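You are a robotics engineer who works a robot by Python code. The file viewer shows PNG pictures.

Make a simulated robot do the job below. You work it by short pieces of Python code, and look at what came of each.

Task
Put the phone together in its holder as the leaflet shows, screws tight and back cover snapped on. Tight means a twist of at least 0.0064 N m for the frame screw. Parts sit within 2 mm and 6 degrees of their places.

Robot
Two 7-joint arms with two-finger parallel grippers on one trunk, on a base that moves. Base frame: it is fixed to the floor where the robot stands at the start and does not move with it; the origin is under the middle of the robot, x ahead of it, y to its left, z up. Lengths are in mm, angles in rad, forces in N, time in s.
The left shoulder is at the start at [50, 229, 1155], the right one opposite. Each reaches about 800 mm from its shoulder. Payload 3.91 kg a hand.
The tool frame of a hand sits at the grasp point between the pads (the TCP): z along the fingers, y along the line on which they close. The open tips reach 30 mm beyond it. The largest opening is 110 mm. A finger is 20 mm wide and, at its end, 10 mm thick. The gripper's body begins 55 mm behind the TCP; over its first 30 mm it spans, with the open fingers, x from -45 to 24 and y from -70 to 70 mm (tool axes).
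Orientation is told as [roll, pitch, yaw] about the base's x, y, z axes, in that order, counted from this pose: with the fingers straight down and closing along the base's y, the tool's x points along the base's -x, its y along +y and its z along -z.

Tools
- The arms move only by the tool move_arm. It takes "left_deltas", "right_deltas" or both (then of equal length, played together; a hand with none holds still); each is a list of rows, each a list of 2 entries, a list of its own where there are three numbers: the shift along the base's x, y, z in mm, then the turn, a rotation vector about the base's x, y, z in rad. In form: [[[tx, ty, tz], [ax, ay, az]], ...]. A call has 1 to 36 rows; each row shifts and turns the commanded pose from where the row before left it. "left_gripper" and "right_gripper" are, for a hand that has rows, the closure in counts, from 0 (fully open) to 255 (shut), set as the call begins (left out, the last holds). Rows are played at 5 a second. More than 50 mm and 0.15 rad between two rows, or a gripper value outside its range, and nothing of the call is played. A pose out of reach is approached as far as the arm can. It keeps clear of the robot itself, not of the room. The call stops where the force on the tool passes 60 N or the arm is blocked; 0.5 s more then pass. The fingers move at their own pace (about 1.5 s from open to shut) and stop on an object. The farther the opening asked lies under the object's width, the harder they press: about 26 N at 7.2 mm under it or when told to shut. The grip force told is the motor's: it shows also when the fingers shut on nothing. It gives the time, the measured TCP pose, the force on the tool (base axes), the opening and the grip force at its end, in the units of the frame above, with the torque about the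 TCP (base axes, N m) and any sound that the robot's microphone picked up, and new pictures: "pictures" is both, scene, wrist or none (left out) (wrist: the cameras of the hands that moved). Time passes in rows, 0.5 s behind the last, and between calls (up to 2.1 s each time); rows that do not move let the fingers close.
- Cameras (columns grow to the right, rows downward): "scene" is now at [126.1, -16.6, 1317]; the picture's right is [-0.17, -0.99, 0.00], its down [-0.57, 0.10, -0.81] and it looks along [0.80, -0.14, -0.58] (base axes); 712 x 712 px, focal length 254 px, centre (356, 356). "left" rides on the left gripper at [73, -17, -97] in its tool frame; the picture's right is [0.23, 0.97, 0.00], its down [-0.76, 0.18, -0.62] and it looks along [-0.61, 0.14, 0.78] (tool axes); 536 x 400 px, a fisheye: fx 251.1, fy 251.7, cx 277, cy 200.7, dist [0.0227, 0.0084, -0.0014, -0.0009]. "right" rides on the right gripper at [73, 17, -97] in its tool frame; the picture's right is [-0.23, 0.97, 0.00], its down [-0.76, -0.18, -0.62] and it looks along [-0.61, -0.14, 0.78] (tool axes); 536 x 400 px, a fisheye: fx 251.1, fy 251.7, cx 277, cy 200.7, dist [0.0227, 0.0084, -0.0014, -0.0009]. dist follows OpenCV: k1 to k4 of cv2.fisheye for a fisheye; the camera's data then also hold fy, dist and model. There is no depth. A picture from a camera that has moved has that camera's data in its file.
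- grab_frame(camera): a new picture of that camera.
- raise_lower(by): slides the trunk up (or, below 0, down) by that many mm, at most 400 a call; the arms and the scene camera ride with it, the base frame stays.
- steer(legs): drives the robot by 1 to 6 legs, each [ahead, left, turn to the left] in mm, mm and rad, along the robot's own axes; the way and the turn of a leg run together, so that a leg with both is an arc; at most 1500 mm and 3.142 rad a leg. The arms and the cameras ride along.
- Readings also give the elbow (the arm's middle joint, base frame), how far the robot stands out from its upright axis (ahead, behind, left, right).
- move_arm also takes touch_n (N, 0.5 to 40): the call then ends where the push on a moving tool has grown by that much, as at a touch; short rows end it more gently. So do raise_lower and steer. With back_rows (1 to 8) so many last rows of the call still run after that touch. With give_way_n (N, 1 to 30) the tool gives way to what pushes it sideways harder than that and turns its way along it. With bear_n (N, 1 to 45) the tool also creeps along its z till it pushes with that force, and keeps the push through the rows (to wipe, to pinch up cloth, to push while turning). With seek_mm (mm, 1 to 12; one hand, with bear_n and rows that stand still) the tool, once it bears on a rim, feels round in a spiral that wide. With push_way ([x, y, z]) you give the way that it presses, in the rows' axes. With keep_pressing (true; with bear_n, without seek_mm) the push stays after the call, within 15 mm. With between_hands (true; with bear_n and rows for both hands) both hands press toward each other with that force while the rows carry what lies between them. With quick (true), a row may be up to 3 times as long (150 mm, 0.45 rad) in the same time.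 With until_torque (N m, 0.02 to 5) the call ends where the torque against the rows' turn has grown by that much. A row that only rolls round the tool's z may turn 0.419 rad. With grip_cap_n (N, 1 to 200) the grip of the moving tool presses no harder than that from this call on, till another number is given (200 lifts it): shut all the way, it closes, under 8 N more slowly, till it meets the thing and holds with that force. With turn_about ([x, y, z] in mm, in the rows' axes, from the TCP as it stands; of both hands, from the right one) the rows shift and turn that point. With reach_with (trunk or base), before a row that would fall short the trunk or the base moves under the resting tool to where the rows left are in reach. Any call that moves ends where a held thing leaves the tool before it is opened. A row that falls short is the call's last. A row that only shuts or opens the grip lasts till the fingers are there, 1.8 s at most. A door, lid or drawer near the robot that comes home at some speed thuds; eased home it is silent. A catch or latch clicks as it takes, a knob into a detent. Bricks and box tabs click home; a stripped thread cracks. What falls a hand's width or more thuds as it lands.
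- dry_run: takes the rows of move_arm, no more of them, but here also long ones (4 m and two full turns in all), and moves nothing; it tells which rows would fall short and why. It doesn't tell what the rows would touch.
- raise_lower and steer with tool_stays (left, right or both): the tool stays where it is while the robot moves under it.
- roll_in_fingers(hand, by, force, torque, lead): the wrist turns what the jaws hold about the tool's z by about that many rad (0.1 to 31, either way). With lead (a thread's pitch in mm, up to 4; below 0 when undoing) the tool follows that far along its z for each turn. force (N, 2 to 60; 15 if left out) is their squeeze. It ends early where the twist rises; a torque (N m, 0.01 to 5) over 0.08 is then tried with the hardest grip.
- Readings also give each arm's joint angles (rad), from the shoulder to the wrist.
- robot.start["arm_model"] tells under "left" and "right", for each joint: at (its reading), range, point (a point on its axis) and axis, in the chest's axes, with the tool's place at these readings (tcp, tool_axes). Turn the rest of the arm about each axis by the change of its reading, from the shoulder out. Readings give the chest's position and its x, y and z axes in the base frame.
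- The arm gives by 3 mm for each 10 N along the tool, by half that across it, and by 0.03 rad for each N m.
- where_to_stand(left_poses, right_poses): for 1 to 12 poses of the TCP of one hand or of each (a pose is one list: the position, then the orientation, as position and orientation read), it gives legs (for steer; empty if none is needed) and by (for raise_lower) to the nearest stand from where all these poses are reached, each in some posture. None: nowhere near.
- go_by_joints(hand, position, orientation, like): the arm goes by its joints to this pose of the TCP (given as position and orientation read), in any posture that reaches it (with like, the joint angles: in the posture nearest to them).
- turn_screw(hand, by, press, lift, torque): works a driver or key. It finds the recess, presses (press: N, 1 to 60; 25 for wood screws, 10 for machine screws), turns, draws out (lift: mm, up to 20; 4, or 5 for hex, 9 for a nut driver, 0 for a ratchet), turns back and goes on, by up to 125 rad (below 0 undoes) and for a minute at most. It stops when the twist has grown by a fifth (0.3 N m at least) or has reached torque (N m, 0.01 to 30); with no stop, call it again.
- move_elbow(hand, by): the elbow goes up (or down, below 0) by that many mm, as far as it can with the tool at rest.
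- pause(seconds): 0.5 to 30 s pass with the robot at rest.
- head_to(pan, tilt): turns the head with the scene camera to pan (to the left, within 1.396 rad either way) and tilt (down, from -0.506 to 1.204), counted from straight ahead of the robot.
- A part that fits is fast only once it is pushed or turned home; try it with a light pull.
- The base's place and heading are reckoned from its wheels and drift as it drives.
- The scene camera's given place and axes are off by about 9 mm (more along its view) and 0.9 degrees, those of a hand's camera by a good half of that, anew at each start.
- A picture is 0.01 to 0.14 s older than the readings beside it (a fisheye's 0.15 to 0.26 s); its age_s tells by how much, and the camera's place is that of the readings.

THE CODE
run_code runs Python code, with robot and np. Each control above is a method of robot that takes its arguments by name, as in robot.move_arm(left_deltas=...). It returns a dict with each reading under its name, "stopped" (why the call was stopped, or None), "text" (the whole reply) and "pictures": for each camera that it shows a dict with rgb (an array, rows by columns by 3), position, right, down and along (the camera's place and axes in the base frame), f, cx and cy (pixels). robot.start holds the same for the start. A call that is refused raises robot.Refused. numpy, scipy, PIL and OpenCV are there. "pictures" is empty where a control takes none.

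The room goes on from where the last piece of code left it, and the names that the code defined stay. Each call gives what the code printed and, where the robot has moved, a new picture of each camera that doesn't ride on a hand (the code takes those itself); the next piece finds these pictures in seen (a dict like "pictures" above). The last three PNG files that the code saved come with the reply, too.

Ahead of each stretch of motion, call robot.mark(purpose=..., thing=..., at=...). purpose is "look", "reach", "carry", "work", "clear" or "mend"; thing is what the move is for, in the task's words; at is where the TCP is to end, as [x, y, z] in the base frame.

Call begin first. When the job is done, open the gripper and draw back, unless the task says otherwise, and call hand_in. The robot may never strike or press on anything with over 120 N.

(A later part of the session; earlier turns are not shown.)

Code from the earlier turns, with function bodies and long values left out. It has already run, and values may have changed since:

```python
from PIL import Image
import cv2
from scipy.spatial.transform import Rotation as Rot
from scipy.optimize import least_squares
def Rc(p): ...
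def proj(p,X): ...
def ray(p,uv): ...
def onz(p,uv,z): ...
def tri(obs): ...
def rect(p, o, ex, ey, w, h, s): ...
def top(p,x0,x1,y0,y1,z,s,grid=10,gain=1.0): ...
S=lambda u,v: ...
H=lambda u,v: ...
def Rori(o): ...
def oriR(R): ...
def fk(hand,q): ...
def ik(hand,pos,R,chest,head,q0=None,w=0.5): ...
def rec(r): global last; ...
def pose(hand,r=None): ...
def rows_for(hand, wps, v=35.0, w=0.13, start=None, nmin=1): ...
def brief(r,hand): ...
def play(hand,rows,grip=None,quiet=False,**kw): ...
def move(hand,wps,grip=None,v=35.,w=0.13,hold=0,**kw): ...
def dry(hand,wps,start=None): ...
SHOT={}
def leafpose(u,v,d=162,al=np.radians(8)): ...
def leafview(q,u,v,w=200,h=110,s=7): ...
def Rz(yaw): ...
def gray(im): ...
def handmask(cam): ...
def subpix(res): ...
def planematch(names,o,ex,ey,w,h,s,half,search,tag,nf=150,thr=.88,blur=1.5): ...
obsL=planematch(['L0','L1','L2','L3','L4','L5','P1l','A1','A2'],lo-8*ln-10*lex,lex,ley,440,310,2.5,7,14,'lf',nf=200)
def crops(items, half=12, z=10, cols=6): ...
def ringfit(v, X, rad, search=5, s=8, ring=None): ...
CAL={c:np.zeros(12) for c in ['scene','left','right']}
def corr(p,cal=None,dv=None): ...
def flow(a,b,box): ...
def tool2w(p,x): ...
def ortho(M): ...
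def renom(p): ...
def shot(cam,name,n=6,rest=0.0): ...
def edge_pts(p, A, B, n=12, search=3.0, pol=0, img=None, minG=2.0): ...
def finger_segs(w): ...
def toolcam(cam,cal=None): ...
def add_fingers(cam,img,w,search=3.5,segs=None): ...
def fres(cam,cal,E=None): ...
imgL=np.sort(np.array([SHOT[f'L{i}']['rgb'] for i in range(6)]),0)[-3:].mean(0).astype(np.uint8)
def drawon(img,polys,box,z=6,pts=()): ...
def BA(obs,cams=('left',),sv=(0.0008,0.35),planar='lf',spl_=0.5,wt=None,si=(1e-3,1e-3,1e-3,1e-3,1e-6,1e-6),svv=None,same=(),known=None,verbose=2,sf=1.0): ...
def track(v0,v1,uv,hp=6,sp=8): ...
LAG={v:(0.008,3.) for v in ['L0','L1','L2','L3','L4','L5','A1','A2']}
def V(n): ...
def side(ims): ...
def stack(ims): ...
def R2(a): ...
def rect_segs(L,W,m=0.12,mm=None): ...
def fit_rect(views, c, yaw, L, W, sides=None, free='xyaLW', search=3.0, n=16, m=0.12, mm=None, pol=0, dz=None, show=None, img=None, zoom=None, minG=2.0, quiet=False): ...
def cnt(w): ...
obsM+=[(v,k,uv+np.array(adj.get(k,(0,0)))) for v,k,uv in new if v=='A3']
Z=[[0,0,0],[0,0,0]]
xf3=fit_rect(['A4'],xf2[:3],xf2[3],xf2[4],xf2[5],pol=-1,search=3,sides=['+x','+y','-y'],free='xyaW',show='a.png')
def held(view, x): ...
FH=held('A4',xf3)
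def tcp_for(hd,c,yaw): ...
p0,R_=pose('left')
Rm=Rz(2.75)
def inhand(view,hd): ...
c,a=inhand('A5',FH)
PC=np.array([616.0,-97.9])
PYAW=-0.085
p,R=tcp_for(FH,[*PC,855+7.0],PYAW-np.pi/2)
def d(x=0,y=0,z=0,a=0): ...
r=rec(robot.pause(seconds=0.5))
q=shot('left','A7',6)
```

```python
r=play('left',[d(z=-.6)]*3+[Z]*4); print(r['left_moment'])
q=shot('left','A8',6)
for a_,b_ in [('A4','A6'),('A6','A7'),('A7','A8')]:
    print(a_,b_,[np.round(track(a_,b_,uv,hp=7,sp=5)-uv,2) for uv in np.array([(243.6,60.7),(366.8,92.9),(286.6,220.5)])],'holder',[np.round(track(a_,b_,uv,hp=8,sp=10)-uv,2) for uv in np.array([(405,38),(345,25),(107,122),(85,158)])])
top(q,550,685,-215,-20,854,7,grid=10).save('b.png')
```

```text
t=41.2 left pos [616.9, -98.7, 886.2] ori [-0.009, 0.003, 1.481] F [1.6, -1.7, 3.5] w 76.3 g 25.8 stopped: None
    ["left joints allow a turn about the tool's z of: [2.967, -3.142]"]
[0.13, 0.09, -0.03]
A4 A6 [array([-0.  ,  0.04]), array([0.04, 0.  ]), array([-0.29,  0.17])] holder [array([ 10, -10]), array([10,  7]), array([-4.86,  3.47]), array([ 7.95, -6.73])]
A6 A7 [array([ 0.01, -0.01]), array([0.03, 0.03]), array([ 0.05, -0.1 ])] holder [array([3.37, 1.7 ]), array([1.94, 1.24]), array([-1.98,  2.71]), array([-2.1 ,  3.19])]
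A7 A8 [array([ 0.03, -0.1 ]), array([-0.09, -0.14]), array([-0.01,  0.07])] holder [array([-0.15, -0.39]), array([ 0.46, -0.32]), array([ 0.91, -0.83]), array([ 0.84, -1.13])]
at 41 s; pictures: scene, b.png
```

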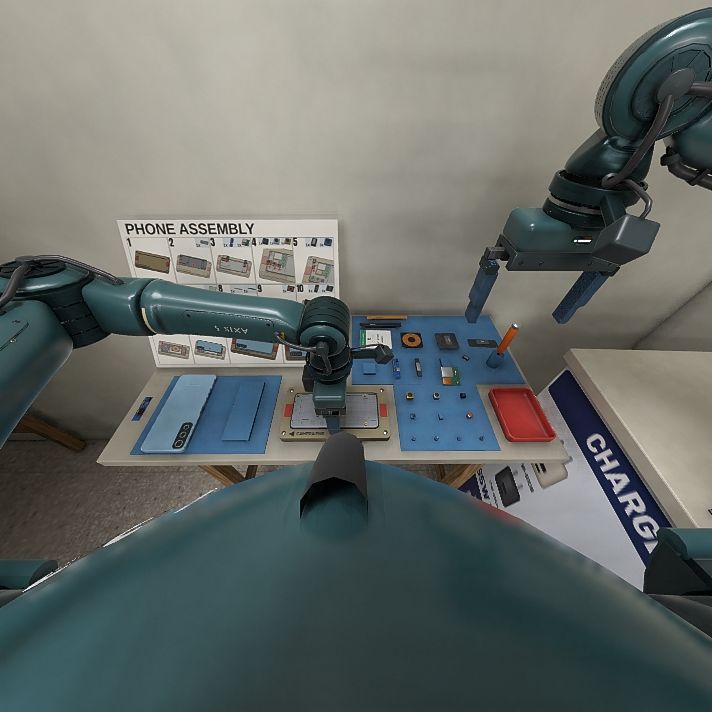

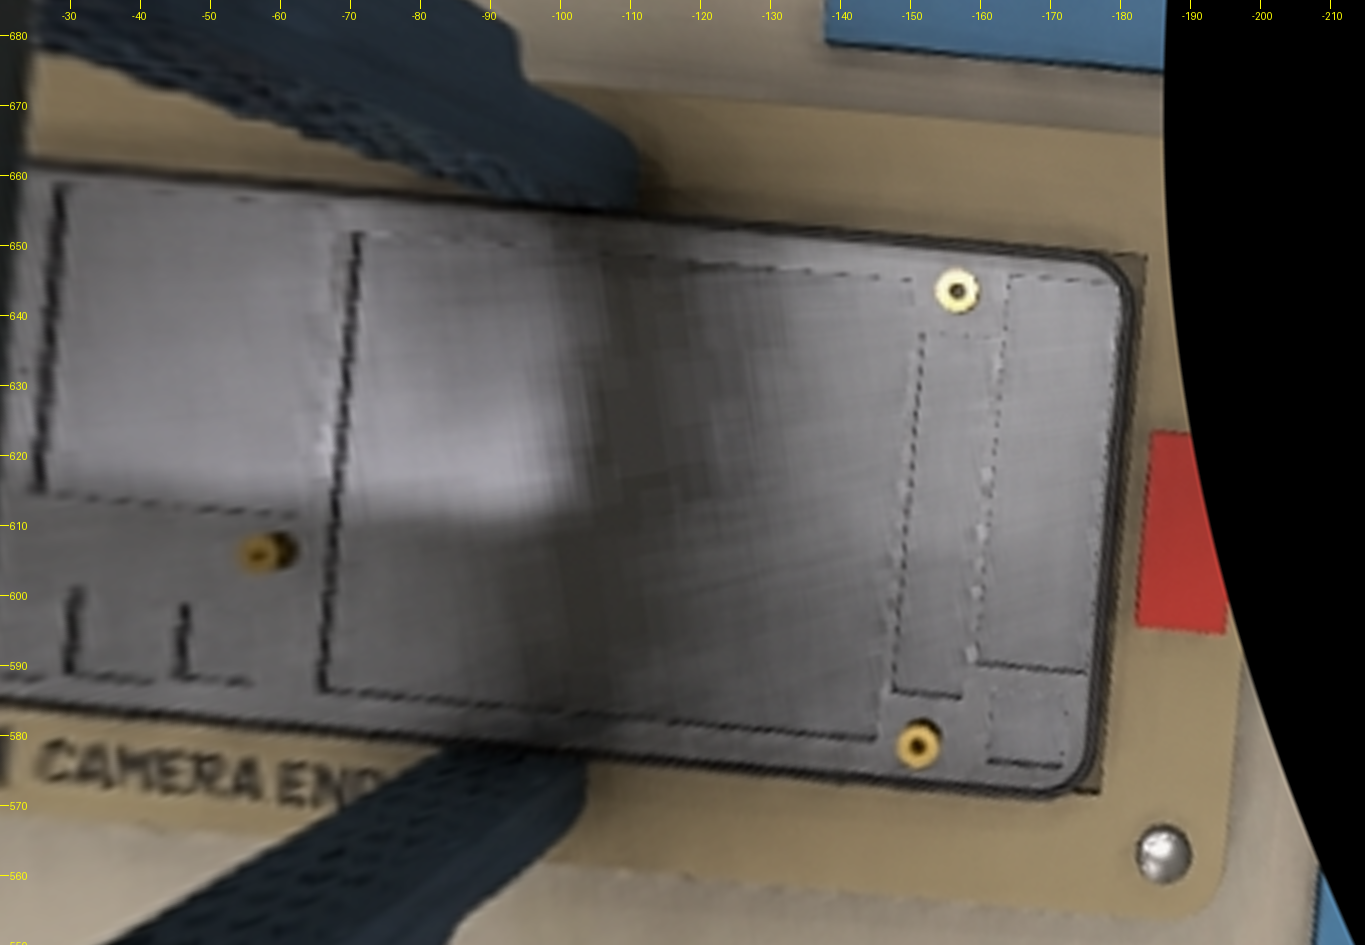

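```python
def guess(pts,views,margin=6):
    out=[]
    for k,X in pts.items():
        for v in views:
            uv=proj(V(v),X); p=SHOT[v]
            if margin<uv[0]<p['rgb'].shape[1]-margin and margin<uv[1]<p['rgb'].shape[0]-margin and np.hypot(*(uv-[268,200]))<285: out.append((v,k,uv))
    return out
G={'p2':[648.3,-183.4,854],'p3':[571,-177,854],'r1':[622.8,-184.3,854.5],'r2':[595,-182,854.5],'h3':[562.3,-186,854.6]}
g1=guess(G,['A2c','A3','A5','A6','A8'])
crops(g1,half=8,z=11,cols=8).save('a.png')
side([top(V(n),675,745,-200,-125,848,6.2,grid=10) for n in['P1l','A5','A2c']]).save('b.png')
```

```text
at 41 s; pictures: a.png, b.png
```

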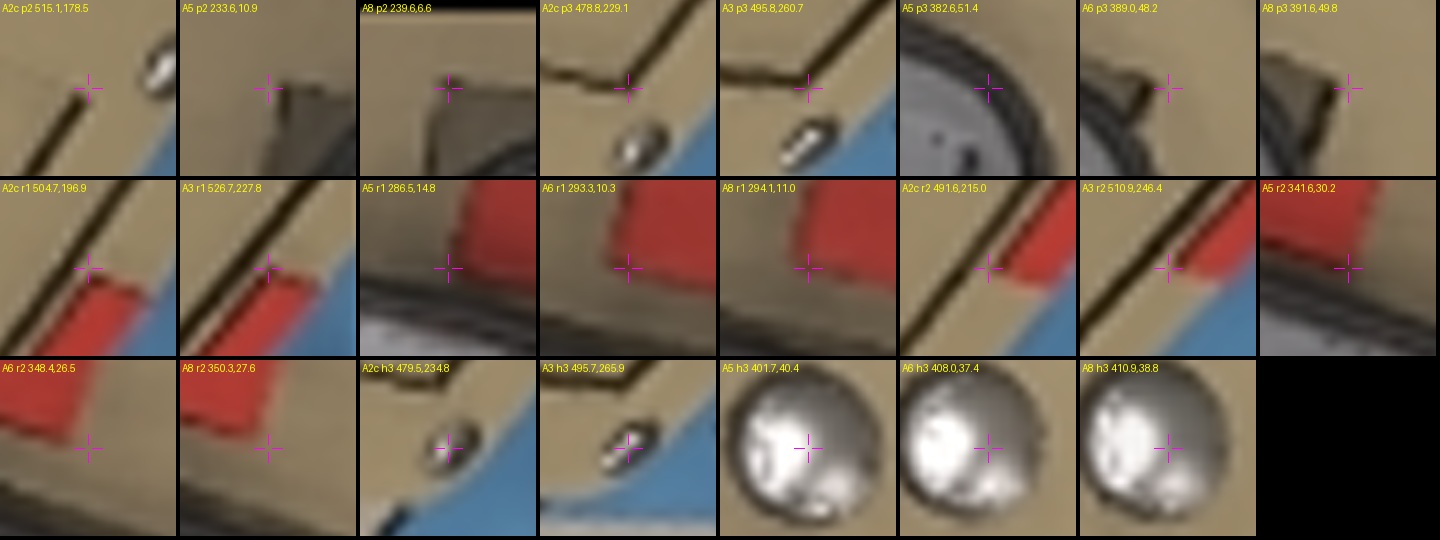

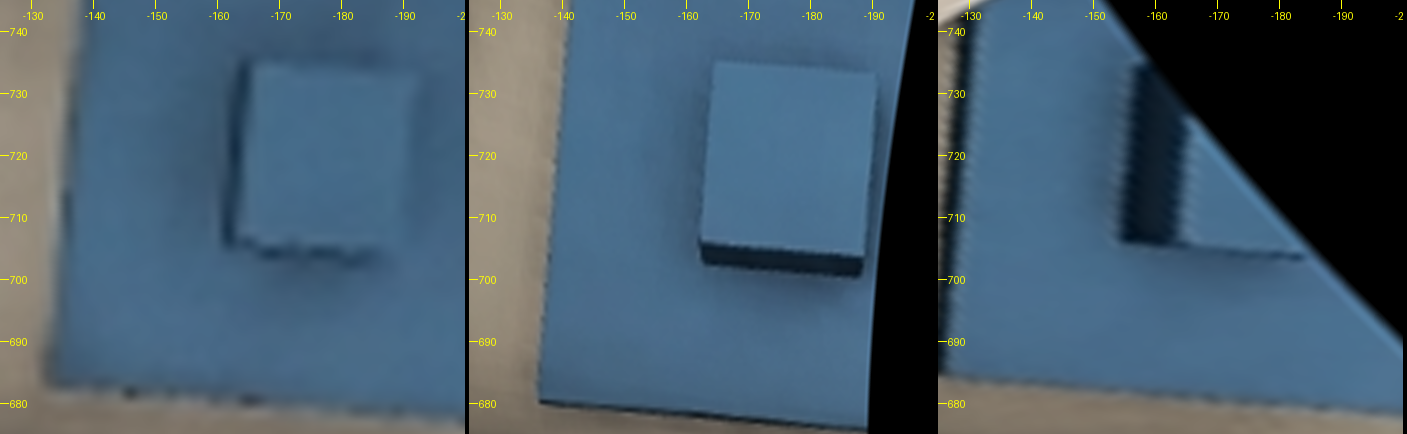

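```python
def line_fit(v,A,B,pol=0,search=2.5,n=30,img=None,minG=1.):
    p=V(v); e=edge_pts(p,A,B,n=n,search=search,pol=pol,img=None if img is None else img(p['rgb']),minG=minG)
    X=onz(p,np.array([a[1] for a in e]),A[2]); return X
HC=np.array([617.0,-97.7,854]); 
def loc(X,c=None,a=None): return (np.array(X)-(HC if c is None else c))@R2(PYAW if a is None else a)
def wld(X,c=None,a=None): return (HC if c is None else c)+np.array(X,float)@R2(PYAW if a is None else a).T
yel=lambda im:(im[...,0].astype(float)-im[...,2])
for nm,x,z,y0,y1,img,pol in [('holder far',55.5,0,-85,0,yel,0),('holder near',-55.5,0,-85,-5,yel,0),('holder near L',-55.5,0,40,75,yel,0),('frame far',38,5,-72,-20,None,-1),('frame far L',38,5,35,68,None,-1),('frame near',-38,5,-72,-15,None,1),('frame near L',-38,5,30,68,None,1)]:
    X=loc(line_fit('A8',wld([x,y0,z]),wld([x,y1,z]),img=img,pol=pol)); k=np.polyfit(X[:,1],X[:,0],1)
    print(nm,len(X),'x at mid %.2f'%np.median(X[:,0]),'y %.0f'%X[:,1].mean(),'slope %.4f'%k[0],'sd %.2f'%np.std(X[:,0]-np.polyval(k,X[:,1])))
```

```text
holder far 28 x at mid 55.83 y -42 slope 0.0046 sd 0.09
holder near 29 x at mid -55.43 y -46 slope 0.0056 sd 0.10
holder near L 30 x at mid -54.63 y 57 slope 0.0051 sd 0.07
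frame far 30 x at mid 38.17 y -46 slope 0.0012 sd 0.08
frame far L 30 x at mid 38.52 y 52 slope 0.0024 sd 0.08
frame near 30 x at mid -37.83 y -44 slope 0.0069 sd 0.07
frame near L 30 x at mid -37.46 y 49 slope 0.0045 sd 0.08
at 41 s; pictures: none, as the robot has not moved
```

```python
robot.mark(purpose='work',thing='frame',at=[616.9,-98.7,885])
r=play('left',[d(z=-.7)]*4+[Z]*3); print(r['left_moment'])
q=shot('left','A9',6)
print([np.round(track('A8','A9',uv,hp=7,sp=5)-uv,2) for uv in np.array([(243.6,60.7),(366.8,92.9),(286.6,220.5)])],'holder',[np.round(track('A8','A9',uv,hp=8,sp=10)-uv,2) for uv in np.array([(409,38),(348,27),(107,122),(85,158)])])
```

```text
t=42.7 left pos [617.1, -98.8, 885.9] ori [-0.003, 0.0, 1.483] F [1.8, 3.1, 9.9] w 76.3 g 26.1 stopped: None
    ["left joints allow a turn about the tool's z of: [2.967, -3.142]"]
[0.15, 0.33, -0.03]
[array([ 0.03, -0.02]), array([0.03, 0.02]), array([0.05, 0.02])] holder [array([0.09, 0.01]), array([0.04, 0.02]), array([-0.96,  0.7 ]), array([-0.99,  0.89])]
at 43 s; pictures: scene
```

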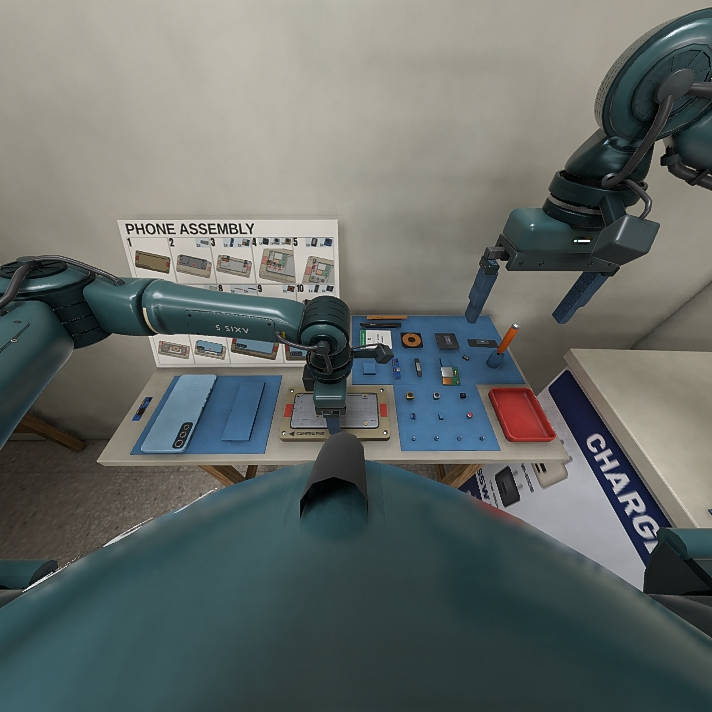

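```python
robot.mark(purpose='clear',thing='frame',at=[617,-99,886])
r=play('left',[d(z=2.1)]*2)
q=shot('left','A10',6)
r=play('left',[Z]*3,grip=cnt(92))
q=shot('left','A11',6)
for a_,b_ in[('A9','A10'),('A10','A11')]:
  print([np.round(track(a_,b_,uv,hp=7,sp=5)-uv,2) for uv in np.array([(243.6,60.7),(366.8,92.9),(286.6,220.5),(222,197),(318,213)])],'holder',[np.round(track(a_,b_,uv,hp=8,sp=10)-uv,2) for uv in np.array([(409,38),(348,27),(107,122),(85,158),(322,232)])])
top(q,550,685,-215,-20,854,7,grid=10).save('b.png')
```

```text
t=43.3 left pos [616.9, -98.7, 886.3] ori [-0.007, 0.002, 1.481] F [1.1, -1.3, -0.2] w 76.3 g 25.8 stopped: None
    ["left joints allow a turn about the tool's z of: [2.967, -3.142]"]
t=44.5 left pos [615.7, -98.8, 886.2] ori [-0.008, 0.003, 1.485] F [0.1, 0.0, 0.2] w 91.4 g 0.1 stopped: None
    ["left joints allow a turn about the tool's z of: [2.967, -3.142]"]
[array([-0.05,  0.04]), array([-0.  , -0.03]), array([0.  , 0.01]), array([0.03, 0.01]), array([0.  , 0.02])] holder [array([-0.03,  0.01]), array([-0.02, -0.02]), array([ 0.21, -0.14]), array([ 0.15, -0.25]), array([0.03, 0.01])]
[array([-2.59, -0.3 ]), array([-3.38, -1.12]), array([-1.82, -0.33]), array([-1.98, -1.01]), array([-1.97, -0.78])] holder [array([-1.91, -0.07]), array([-2.03,  0.12]), array([-0.79, -0.74]), array([-0.91, -0.98]), array([-2.  , -0.02])]
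at 45 s; pictures: scene, b.png
```

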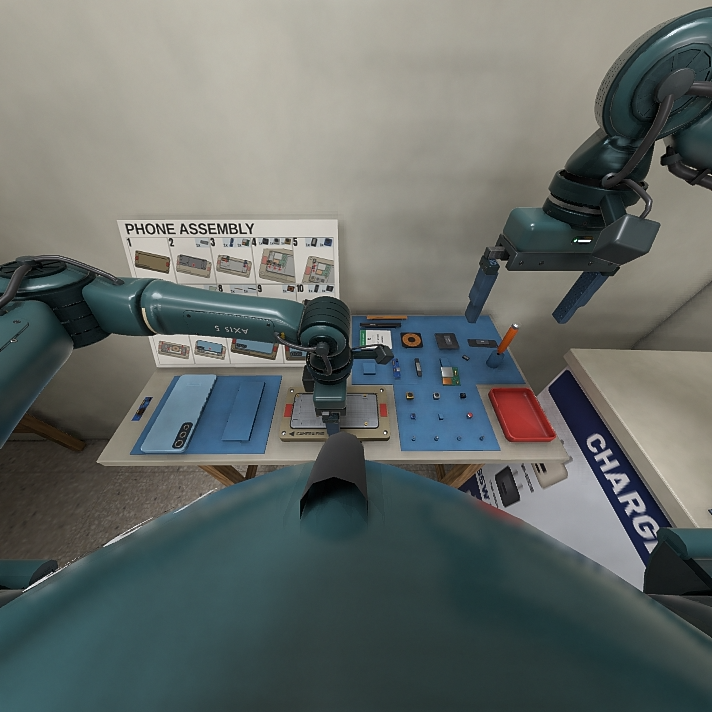

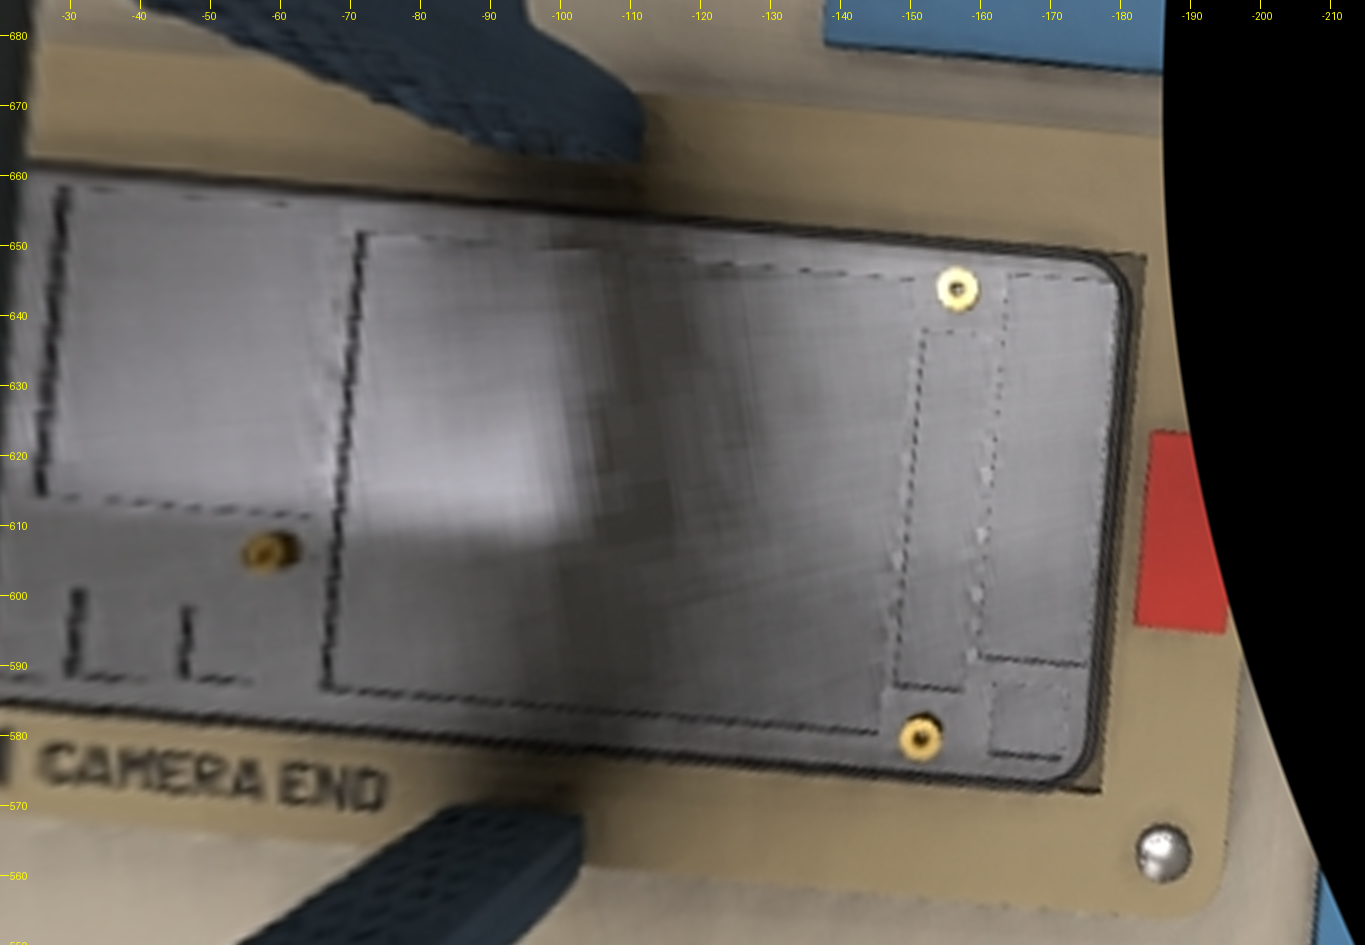

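```python
Rl=Rz(PYAW+np.pi/2)
robot.mark(purpose='clear',thing='frame',at=[612,-92,925])
move('left',[([615,-98,900],Rl,7),([607,-94,925],Rl,12)],grip=0,hold=4)
shot('left','B1',8)
robot.mark(purpose='look',thing='frame in its holder',at=[612,20,905])
move('left',[([612,20,905],Rl,22)],hold=4)
shot('left','B2',8)
top(V('B1'),555,680,-200,5,858,6.8,grid=10).save('a.png')
top(V('B2'),555,680,-90,20,858,8,grid=10).save('b.png')
```

```text
t=46.4 left pos [605.5, -95.7, 926.6] ori [0.003, 0.002, 1.484] F [0.5, 0.2, 0.5] w 109.5 g 0.0 stopped: None
    ["left joints allow a turn about the tool's z of: [2.967, -2.967]"]
t=48.5 left pos [612.4, 22.9, 904.6] ori [0.003, 0.002, 1.484] F [-1.0, 0.1, -0.3] w 109.5 g 0.0 stopped: None
    ["left joints allow a turn about the tool's z of: [2.793, -3.142]"]
at 49 s; pictures: scene, a.png, b.png
```

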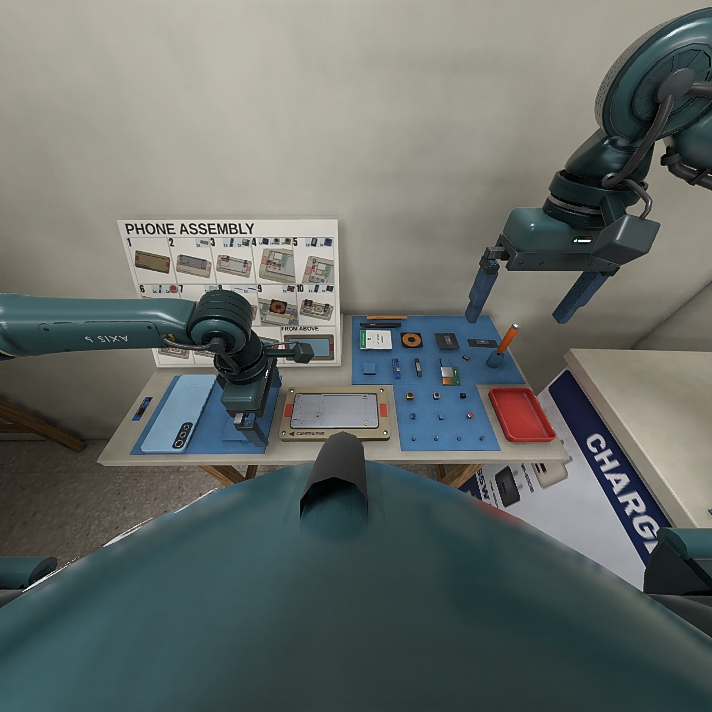

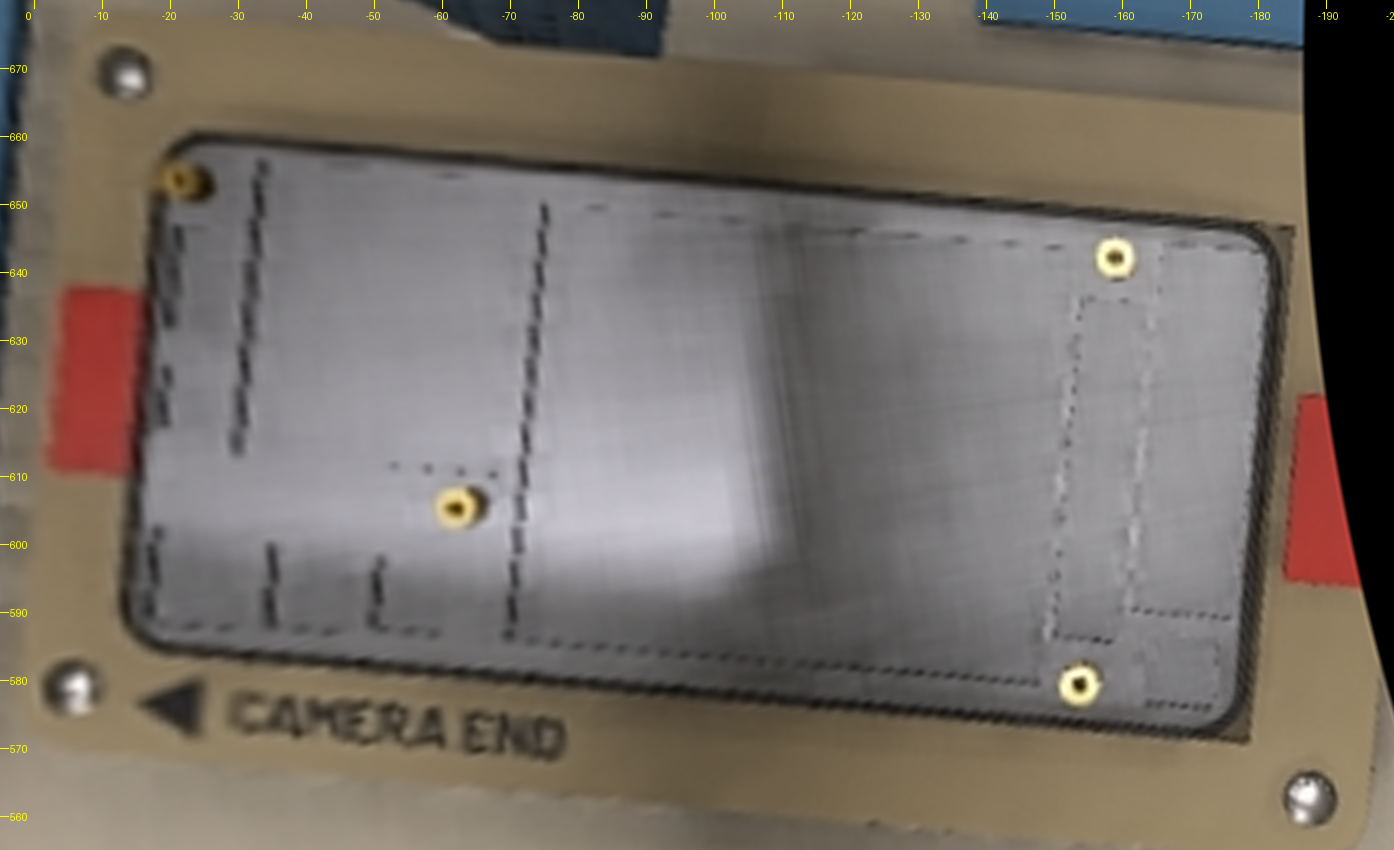

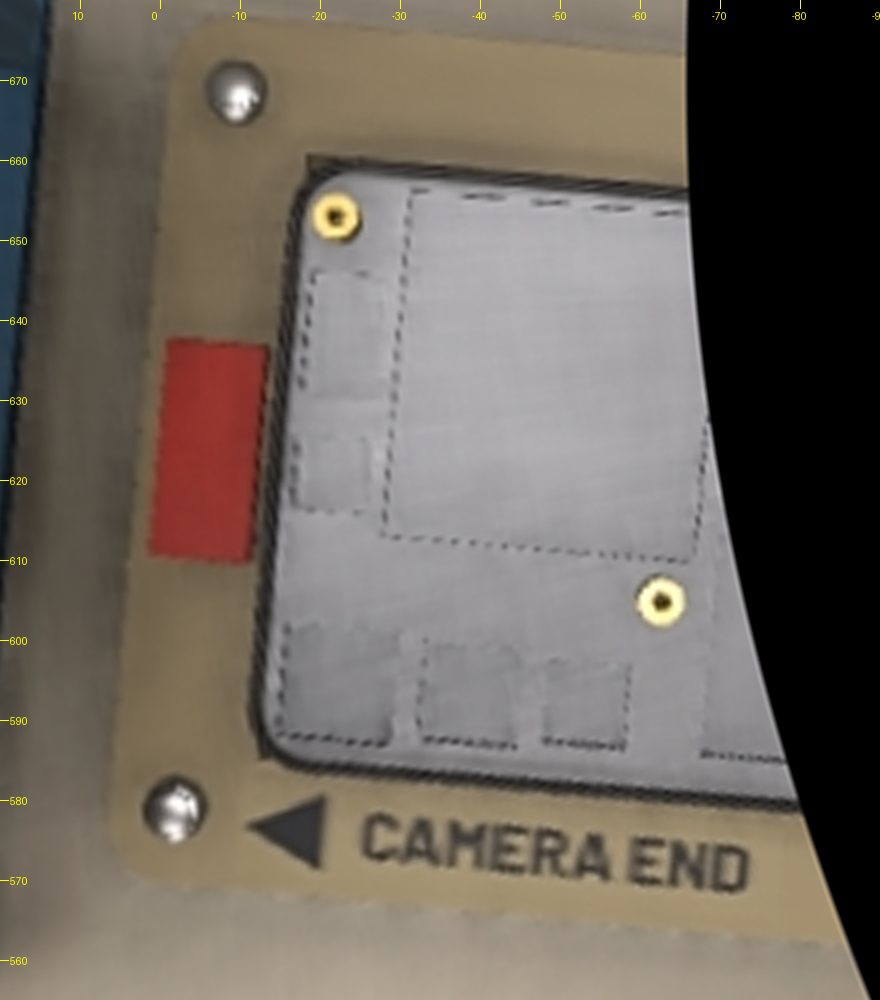

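```python
def patch(p,X,half,s):
    return rect(p,np.array(X,float)+[half,half,0],[0,-1,0],[-1,0,0],2*half+1/s+1e-6,2*half+1/s+1e-6,s).astype(np.float32)
def match_pt(ref,X,views,half=3.,search=2.,s=6,thr=.8,blur=2.):
    p0=V(ref); T=cv2.GaussianBlur(patch(p0,X,half,s),(0,0),blur); out=[(ref,proj(p0,X))]
    for v in views:
        if v==ref: continue
        p=V(v); A=cv2.GaussianBlur(patch(p,X,half+search,s),(0,0),blur)
        a,b,m=subpix(cv2.matchTemplate(A,T,cv2.TM_CCOEFF_NORMED))
        Y=np.array(X,float)+[search-b/s,search-a/s,0]; uv=proj(p,Y)
        if m>thr and 4<uv[0]<532 and 4<uv[1]<396: out.append((v,uv))
    return out
obsH=[]
def addm(k,ref,X,views,zpick=None,**kw):
    X=np.array(X,float)
    if zpick: X=onz(V(ref),proj(V(ref),[X[0],X[1],zpick]),X[2])
    o=[(v,k,uv) for v,uv in match_pt(ref,X,views,**kw)]; obsH.extend(o); return o
addm('l1','B2',[637.8,-1.0,854.3],['B1','A2c','A3','P1l'],858)
addm('l2','B2',[636.9,-13.6,854.3],['A2c','A3'],858,half=2)
addm('l3','B2',[610.8,1.4,854.3],['B1'],858)
addm('tr','B2',[576.3,-17,854.1],['B1'],858,half=6)
addm('tx1','B2',[574.3,-33,854.1],['B1','A11'],858,half=5)
addm('tx2','B2',[571.2,-69,854.1],['B1','A11','A3'],858,half=4.5)
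addm('r1','A11',[623.6,-184.6,854.3],['B1','A2c','A3','A5','A6','A8'],half=2)
addm('r2','A11',[595.8,-182.3,854.3],['B1','A2c','A3','A6','A8'],half=2)
addm('r3','A11',[594.7,-195,854.3],['A5','A6','A8'],half=2)
addm('p2','A11',[648.7,-183.6,854],['B1','A5','A6','A8'],half=1.5)
addm('p3','A11',[571.7,-177.3,854],['B1','A6','A8'],half=1.5)
addm('n1','A11',[678,-135.3,841.5],['B1','A5','A6','A8','A2c','A3','P1l'],841.5,half=4,search=4)
def outline(v,X,rad,search=2.5):
    # centre of a round outline by radial edges
    p=V(v); X=np.array(X,float)
    for it in range(3):
        P_=[]
        for a in np.arange(0,6.28,.3):
            u=np.array([np.cos(a),np.sin(a),0]);t=np.array([-u[1],u[0],0])*.05
            e=edge_pts(p,X+rad*u-t,X+rad*u+t,n=1,search=search if it==0 else 1.5,img=yel(p['rgb']),pol=1)
            if e: P_.append(e[0][1])
        (cx,cy),_,_=cv2.fitEllipse(np.array(P_,np.float32)); X=onz(p,(cx,cy),X[2])
    return np.array([cx,cy])
for k,X,vs in [('H1',[669.5,-9.5,854.6],['B1','B2','A2c','A3']),('H4',[578.3,-1.5,854.6],['B1','B2']),('H3',[562.6,-186.5,854.6],['B1','A11','A5','A6','A8'])]:
    for v in vs: obsH.append((v,k,outline(v,X,4.1,3)))
for k,X,vs in [('B4',[653,-22,858.7],['B1','B2']),('B3',[605,-62.5,858.7],['B1','B2','A11']),('B1',[642.5,-158,858.7],['B1','A11']),('B2',[580,-153,858.7],['B1','A11'])]:
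    for v in vs: obsH.append((v,k,ringfit(v,X,3.2,search=2)))
crops(obsH,half=9,z=7.5 if 0 else 7,cols=11).save('a.png')
```

```text
Traceback (most recent call last):
  File "code43", line 42, in <module>
    for v in vs: obsH.append((v,k,outline(v,X,4.1,3)))
                                  ~~~~~~~^^^^^^^^^^^
  File "code43", line 39, in outline
    (cx,cy),_,_=cv2.fitEllipse(np.array(P_,np.float32)); X=onz(p,(cx,cy),X[2])
                ~~~~~~~~~~~~~~^^^^^^^^^^^^^^^^^^^^^^^^^
cv2.error: OpenCV(4.12.0) /io/opencv/modules/imgproc/src/shapedescr.cpp:361: error: (-201:Incorrect size of input array) There should be at least 5 points to fit the ellipse in function 'fitEllipseNoDirect'
at 49 s; pictures: none, as the robot has not moved
```

```python
def outline(v,X,rad,search=2.5,img=None,pol=-1):
    p=V(v) if isinstance(v,str) else v; X=np.array(X,float); im=(img or yel)(p['rgb'])
    for it in range(3):
        P_=[]
        for a in np.arange(0,6.28,.3):
            u=np.array([np.cos(a),np.sin(a),0]);t=np.array([-u[1],u[0],0])*.05
            e=edge_pts(p,X+rad*u-t,X+rad*u+t,n=1,search=search if it==0 else 2,img=im,pol=pol)
            if e: P_.append(e[0][1])
        (cx,cy),_,_=cv2.fitEllipse(np.array(P_,np.float32)); X=onz(p,(cx,cy),X[2])
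    return np.array([cx,cy])
obsH=[o for o in obsH if o[1][0] not in 'HB']
for k,X,vs in [('H1',[669.5,-9.5,854.6],['B1','B2','A2c','A3']),('H4',[578.3,-1.5,854.6],['B1','B2']),('H3',[562.6,-186.5,854.6],['B1','A11','A5','A6','A8'])]:
    for v in vs: obsH.append((v,k,outline(v,X,4.1,3)))
for k,X,vs in [('B4',[653,-22,858.7],['B1','B2']),('B3',[605,-62.5,858.7],['B1','B2','A11']),('B1',[642.5,-158,858.7],['B1','A11']),('B2',[580,-153,858.7],['B1','A11'])]:
    for v in vs: obsH.append((v,k,ringfit(v,X,3.2,search=2)))
crops(obsH,half=9,z=7,cols=11).save('a.png')
```

```text
at 49 s; pictures: a.png
```

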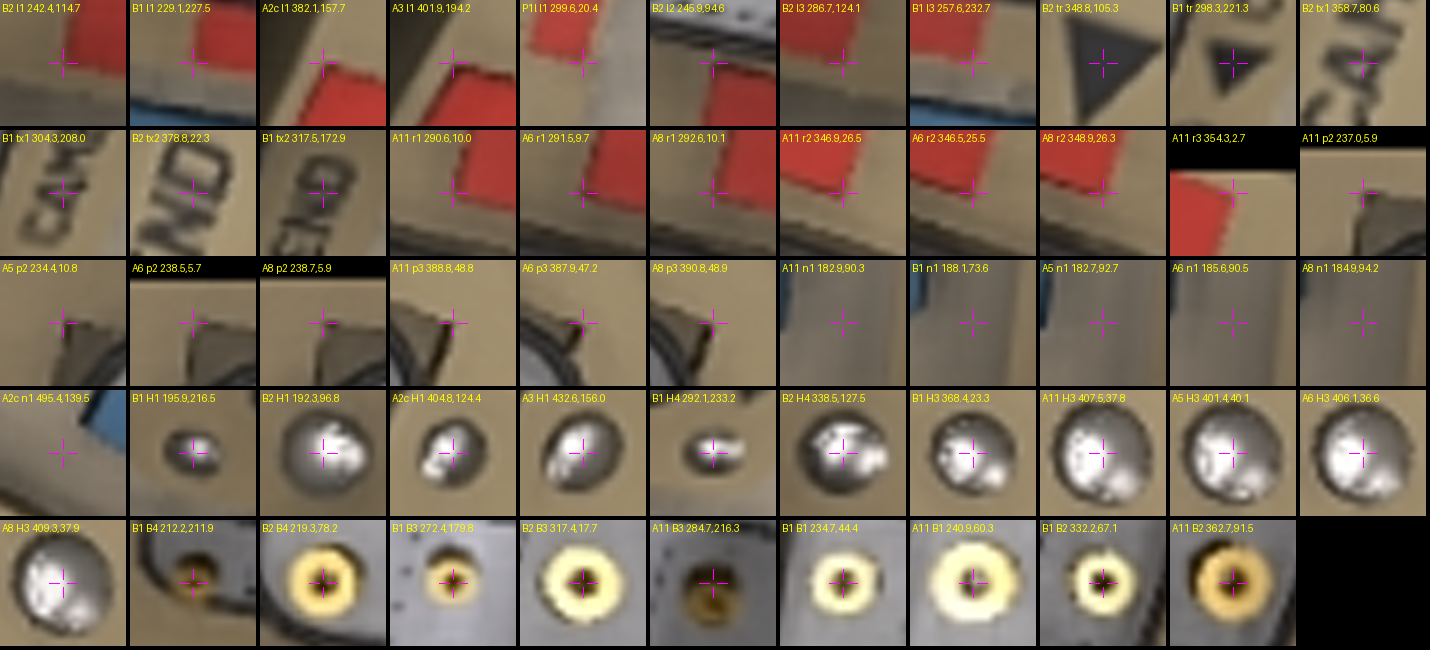

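```python
obsH=[(v,k,uv+(np.array([.3,3.]) if (v,k)==('A11','B3') else 0)) for v,k,uv in obsH if k!='n1']
obsM=[(v,'H1' if k=='h1' else ('H3' if k=='h3' else k),uv) for v,k,uv in obsM if not(k=='h1' and v in('A2c','A3'))]
same=[['b1','b2','b3','b4'],['c1','c2','c3'],['H1','H3','H4'],['m1','m2','m3','m4'],['l1','l3','r1','r2'],['tr','tx1','tx2','p2','p3']]
DV={}
cal,dvs,PT,pp=BA(obsL+obsM+obsH,same=same,svv=LAG,sv=(0.0015,0.6))
CAL['left']=cal['left']; DV=dict(dvs)
for a_,b_ in[(1,2),(1,3),(3,4),(1,4)]: print(a_,b_,np.linalg.norm(PT[f'b{a_}']-PT[f'b{b_}']),np.linalg.norm(PT[f'B{a_}']-PT[f'B{b_}']))
BL_=np.array([PT[f'b{i}'] for i in(1,2,3,4)]); bc=BL_.mean(0)
def f(x):
    X=(BL_-bc)@Rot.from_rotvec(x[:3]).as_matrix().T@R2(-np.pi/2).T+x[3:]
    return np.concatenate([proj(V(v),X[int(k[1])-1])-uv for v,k,uv in obsH if k[0]=='B'])
rr=least_squares(f,[0,0,0,620,-99,858]); print(rr.x[:3]*1000,rr.x[3:],rr.fun)
print((BL_-bc)@Rot.from_rotvec(rr.x[:3]).as_matrix().T@R2(-np.pi/2).T+rr.x[3:])
```

```text
cost 148 prior 74
left rot mrad [ 7.55  6.34 -0.71] t [-2.36 -0.33 -0.31] sd [1.95 1.83 1.49] [0.32 0.35 0.32] finger rms 0.39622045078750456
A1 22 med/max err 0.08 0.22 lf177 [2.   2.04 5.81] [-1.53 -0.65 -0.89]
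A11 8 med/max err 0.09 0.23 B3 [-0.33  0.34  0.31] [ 0.57  0.16 -0.48]
A2 4 med/max err 0.26 0.34 lf201 [-1.7   2.69 -2.29] [1.92 0.33 1.79]
A2c 9 med/max err 0.17 0.25 b3 [ 0.6  -0.48 -0.19] [-0.27 -0.9  -0.81]
A3 8 med/max err 0.12 0.21 l1 [0.1  0.27 0.11] [-0.19  0.24 -0.07]
A5 2 med/max err 0.06 0.08 p2 [ 0.28 -0.14  0.01] [-0.17 -0.12 -0.37]
A6 5 med/max err 0.10 0.15 p3 [0.15 0.38 0.63] [ 0.69  0.04 -0.35]
A8 5 med/max err 0.10 0.12 p3 [0.05 0.69 0.01] [ 0.56  0.05 -0.17]
B1 12 med/max err 0.15 0.35 B3 [-0.7  -0.19 -1.25] [-0.8   0.23  1.41]
B2 9 med/max err 0.08 0.25 H1 [ 0.63 -0.59 -0.07] [-0.55 -0.73 -0.19]
L0 130 med/max err 0.09 0.31 lf193 [39.49  8.27 12.28] [-1.91  9.64 -3.3 ]
L1 101 med/max err 0.07 0.22 lf28 [-3.07 -1.02 -1.35] [-0.24 -0.34 -2.05]
L2 95 med/max err 0.06 0.25 lf158 [-2.57  0.24 -1.86] [ 1.64 -2.54 -3.2 ]
L3 103 med/max err 0.08 0.37 lf163 [-2.55  1.32 -1.04] [ 0.82  0.3  -2.52]
L4 85 med/max err 0.07 0.30 lf56 [-1.66 -2.25 -3.08] [ 0.98 -0.93 -3.19]
L5 54 med/max err 0.06 0.24 lf186 [-0.81 -2.33 -2.83] [-0.41 -1.77 -3.52]
P1l 159 med/max err 0.10 9.36 lf199 [-0.38 -0.21 -0.41] [-0.1  -0.19  0.14]
B1 [ 642.33 -157.87  862.27] [0.74 0.61 4.98]
B2 [ 580.61 -152.54  858.83] [0.76 0.44 2.1 ]
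B3 [606.08 -63.12 860.65] [0.3  0.36 0.61]
B4 [653.17 -23.2  860.96] [0.33 0.43 0.78]
H1 [670.17  -9.58 855.04] [0.3  0.34 0.53]
H3 [ 563.01 -186.53  855.  ] [0.46 0.37 0.54]
H4 [578.8   -1.71 855.02] [0.36 0.42 0.54]
b1 [701.69 108.11 856.72] [0.37 0.43 0.77]
b2 [696.51  46.47 856.72] [0.33 0.42 0.78]
b3 [607.44  72.28 856.73] [0.55 0.39 0.77]
b4 [567.68 119.33 856.73] [0.69 0.47 0.78]
c1 [608.67 180.97 852.42] [0.65 0.64 0.96]
c2 [594.27 182.28 852.42] [0.68 0.66 0.97]
c3 [577.87 183.69 852.42] [0.74 0.68 0.97]
l1 [638.78  -0.72 854.97] [0.29 0.34 0.54]
l3 [611.33   1.72 855.  ] [0.32 0.41 0.56]
m1 [722.57  17.87 840.31] [0.33 0.54 0.98]
m3 [569.96 271.56 840.31] [0.83 0.98 0.99]
m4 [743.02 256.48 840.32] [0.74 0.94 0.99]
p2 [ 648.31 -183.82  854.02] [0.39 0.36 0.67]
p3 [ 571.1  -177.7   854.01] [0.47 0.36 0.67]
r1 [ 623.15 -184.82  854.97] [0.38 0.36 0.56]
r2 [ 595.47 -182.64  854.97] [0.41 0.36 0.56]
t1 [565.32 323.45 840.26] [1.21 1.68 1.49]
tr [575.85 -16.92 854.01] [0.36 0.46 0.65]
tx1 [573.84 -33.32 854.01] [0.36 0.43 0.65]
tx2 [570.81 -70.21 854.02] [0.38 0.38 0.65]
1 2 61.84835624672545 62.05180924777502
1 3 100.82487546302232 101.46427146934882
3 4 61.602206998416044 61.73849921088922
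1 4 134.47387092555945 135.1117117583499
[-5.52 14.79  6.14] [620.7  -99.21 860.4 ] [ 0.21  0.16  0.06 -0.15 -0.07 -0.42 -0.   -0.57 -0.25  0.22  0.03  0.45  0.21  0.18 -0.26  0.09  0.08  0.06]
[[ 642.62 -157.42  859.41]
 [ 580.96 -152.63  859.83]
 [ 606.22  -63.41  861.01]
 [ 653.03  -23.37  861.34]]
at 49 s; pictures: none, as the robot has not moved
```

```python
HC=np.array([616.6,-98.05,854.]); PYAW=-0.087
Rl=Rz(PYAW+np.pi/2)
p=wld([0,82+10+4,33.0])
robot.mark(purpose='mend',thing='frame',at=list(wld([0,91,33])))
move('left',[(p+[0,4,8],Rl,8),(p,Rl,3)],grip=cnt(40),hold=3)
shot('left','B3',6)
u=R2(PYAW)@[0,-.7,0]
r=play('left',[d(*u)]*10,touch_n=2.5)
r=rec(robot.pause(seconds=0.5)); brief(r,'left')
shot('left','B4',6)
side([top(V(n),555,680,-90,5,858,7,grid=10) for n in('B3','B4')]).save('b.png')
```

```text
t=50.6 left pos [626.3, -4.4, 887.2] ori [0.0, -0.009, 1.487] F [0.6, 0.8, 3.8] w 40.0 g 0.1 stopped: None
    ["left joints allow a turn about the tool's z of: [2.793, -3.142]"]
t=52.1 left pos [626.3, -4.9, 887.2] ori [0.0, -0.007, 1.487] F [-0.2, 0.3, 0.3] w 40.0 g 0.1 stopped: stopped in row 5 (left hand): the force on the tool changed by as much as was asked; the commanded pose now lies on the row's line, as far along as the tool got
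    ["left joints allow a turn about the tool's z of: [2.793, -3.142]", "stopped in row 5 (left hand): the force on the tool changed by as much as was asked; the commanded pose now lies on the row's line, as far along as the tool got"]
t=52.6 left pos [626.7, -4.8, 887.2] ori [0.0, -0.007, 1.487] F [-0.9, 0.2, 3.3] w 39.7 g 0.1 stopped: None
at 53 s; pictures: scene, b.png
```

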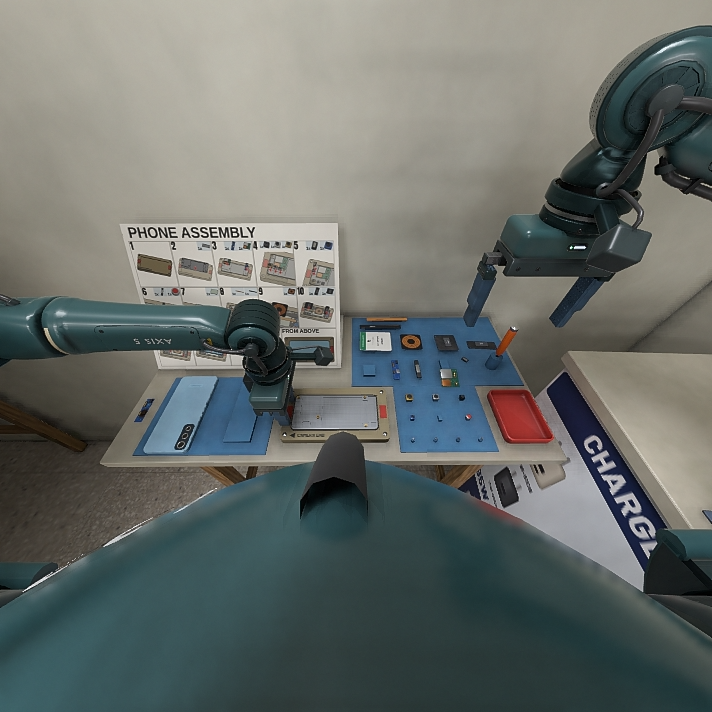

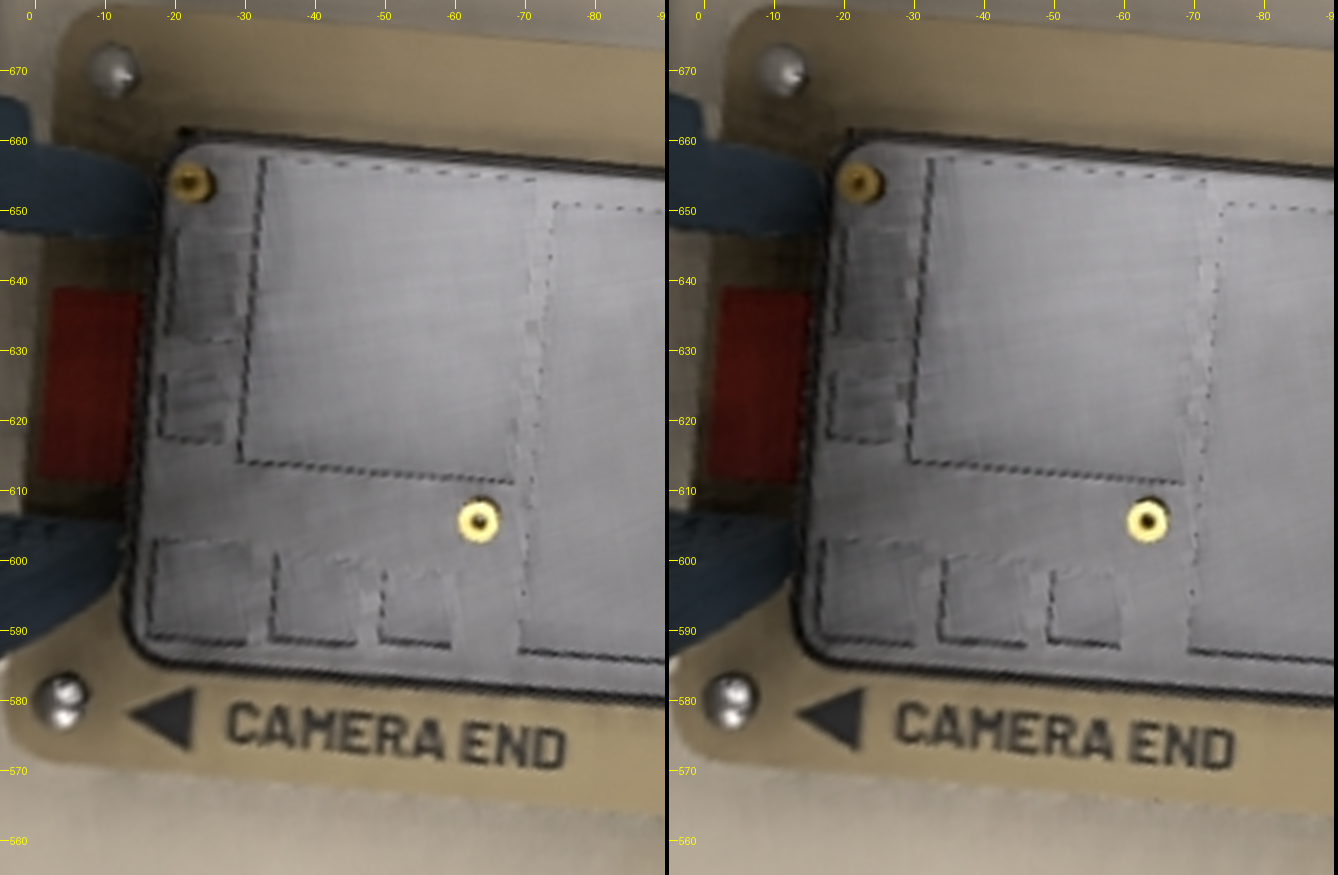

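```python
FE={}
for nm,img,w in [('L',imgL,110.3),('A11',SHOT['A11']['rgb'],91.4),('A3',SHOT['A3']['rgb'],88.2),('B3',SHOT['B3']['rgb'],40.),('B2',SHOT['B2']['rgb'],109.5)]:
    FE[nm]=add_fingers('left',img,w,search=3.5)
    print(nm,np.round(fres('left',CAL['left'],FE[nm]),1))
tc=toolcam('left')
stack([drawon(np.clip(255*(SHOT[n]['rgb']/255.)**.6,0,255).astype(np.uint8),[proj(tc,[[10,sy*(w/2+10),30],[10,sy*w/2,30],[-10,sy*w/2,30],[-10,sy*w/2,0]]) for sy in(-1,1)],(170,120,390,215),6,[e[1] for e in FE[n]]) for n,w in [('B3',40),('A11',91.4)]]).save('a.png')
```

```text
L [-0.2 -0.3 -0.3 -0.1  0.   0.1  0.   0.   0.3  0.2  0.3  0.   0.3 -0.1  0.4 -0.1 -0.5 -0.3 -0.1  0.2  0.3  0.4  0.2  0.1  0.2  0.4  0.4 -0.4 -0.5 -0.5 -0.4
 -0.5 -0.4 -0.6 -0.4  0.4  0.4  0. ]
A11 [ 0.3 -0.3 -0.1  0.  -0.1  3.   3.   2.7  0.3  0.7  0.5  0.3  0.7  0.1  0.8  0.1 -0.1  0.1  0.1 -0.2 -1.5 -0.8  2.   1.3  1.7  0.9 -0.1 -1.  -0.9 -0.8 -0.9
 -1.1 -1.  -1.2 -1.   0.5  0.   0.2]
A3 [-0.3  2.6 -0.2  0.1  0.3  0.   0.   0.   0.2  0.5  0.3  0.   0.3 -0.2  0.3 -0.2 -0.2 -0.2 -0.1  0.1 -0.1 -2.1 -0.6  0.   0.2  0.1  0.2 -0.6 -0.8 -0.6 -0.7
 -0.7 -0.7 -0.7 -0.8  2.2 -2.2]
B3 [ 0.2  0.4 -0.4 -0.6 -0.6 -0.5 -0.7 -0.4 -0.3 -0.6  0.4 -0.5 -0.8 -0.5 -0.7 -0.6  3.2  3.1  3.1 -0.7 -0.7 -0.9 -0.5 -0.7 -0.4 -1.5 -0.7 -1.4 -1.2  1.2 -1.5
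 -1.4 -1.5 -1.2 -1.4 -3.4 -3.2 -3.3]
B2 [-0.2 -0.2 -0.1 -0.1 -0.1  0.   0.   0.   0.7  0.2 -1.4  0.3  0.5 -0.1  0.5  0.2  2.5  2.7  2.4  0.   0.1  0.   0.   0.   0.1 -0.1  0.1 -0.7 -0.7 -0.8 -0.7
 -0.7 -0.8 -0.6 -0.7  0.3  0.4  0.1]
at 53 s; pictures: a.png
```

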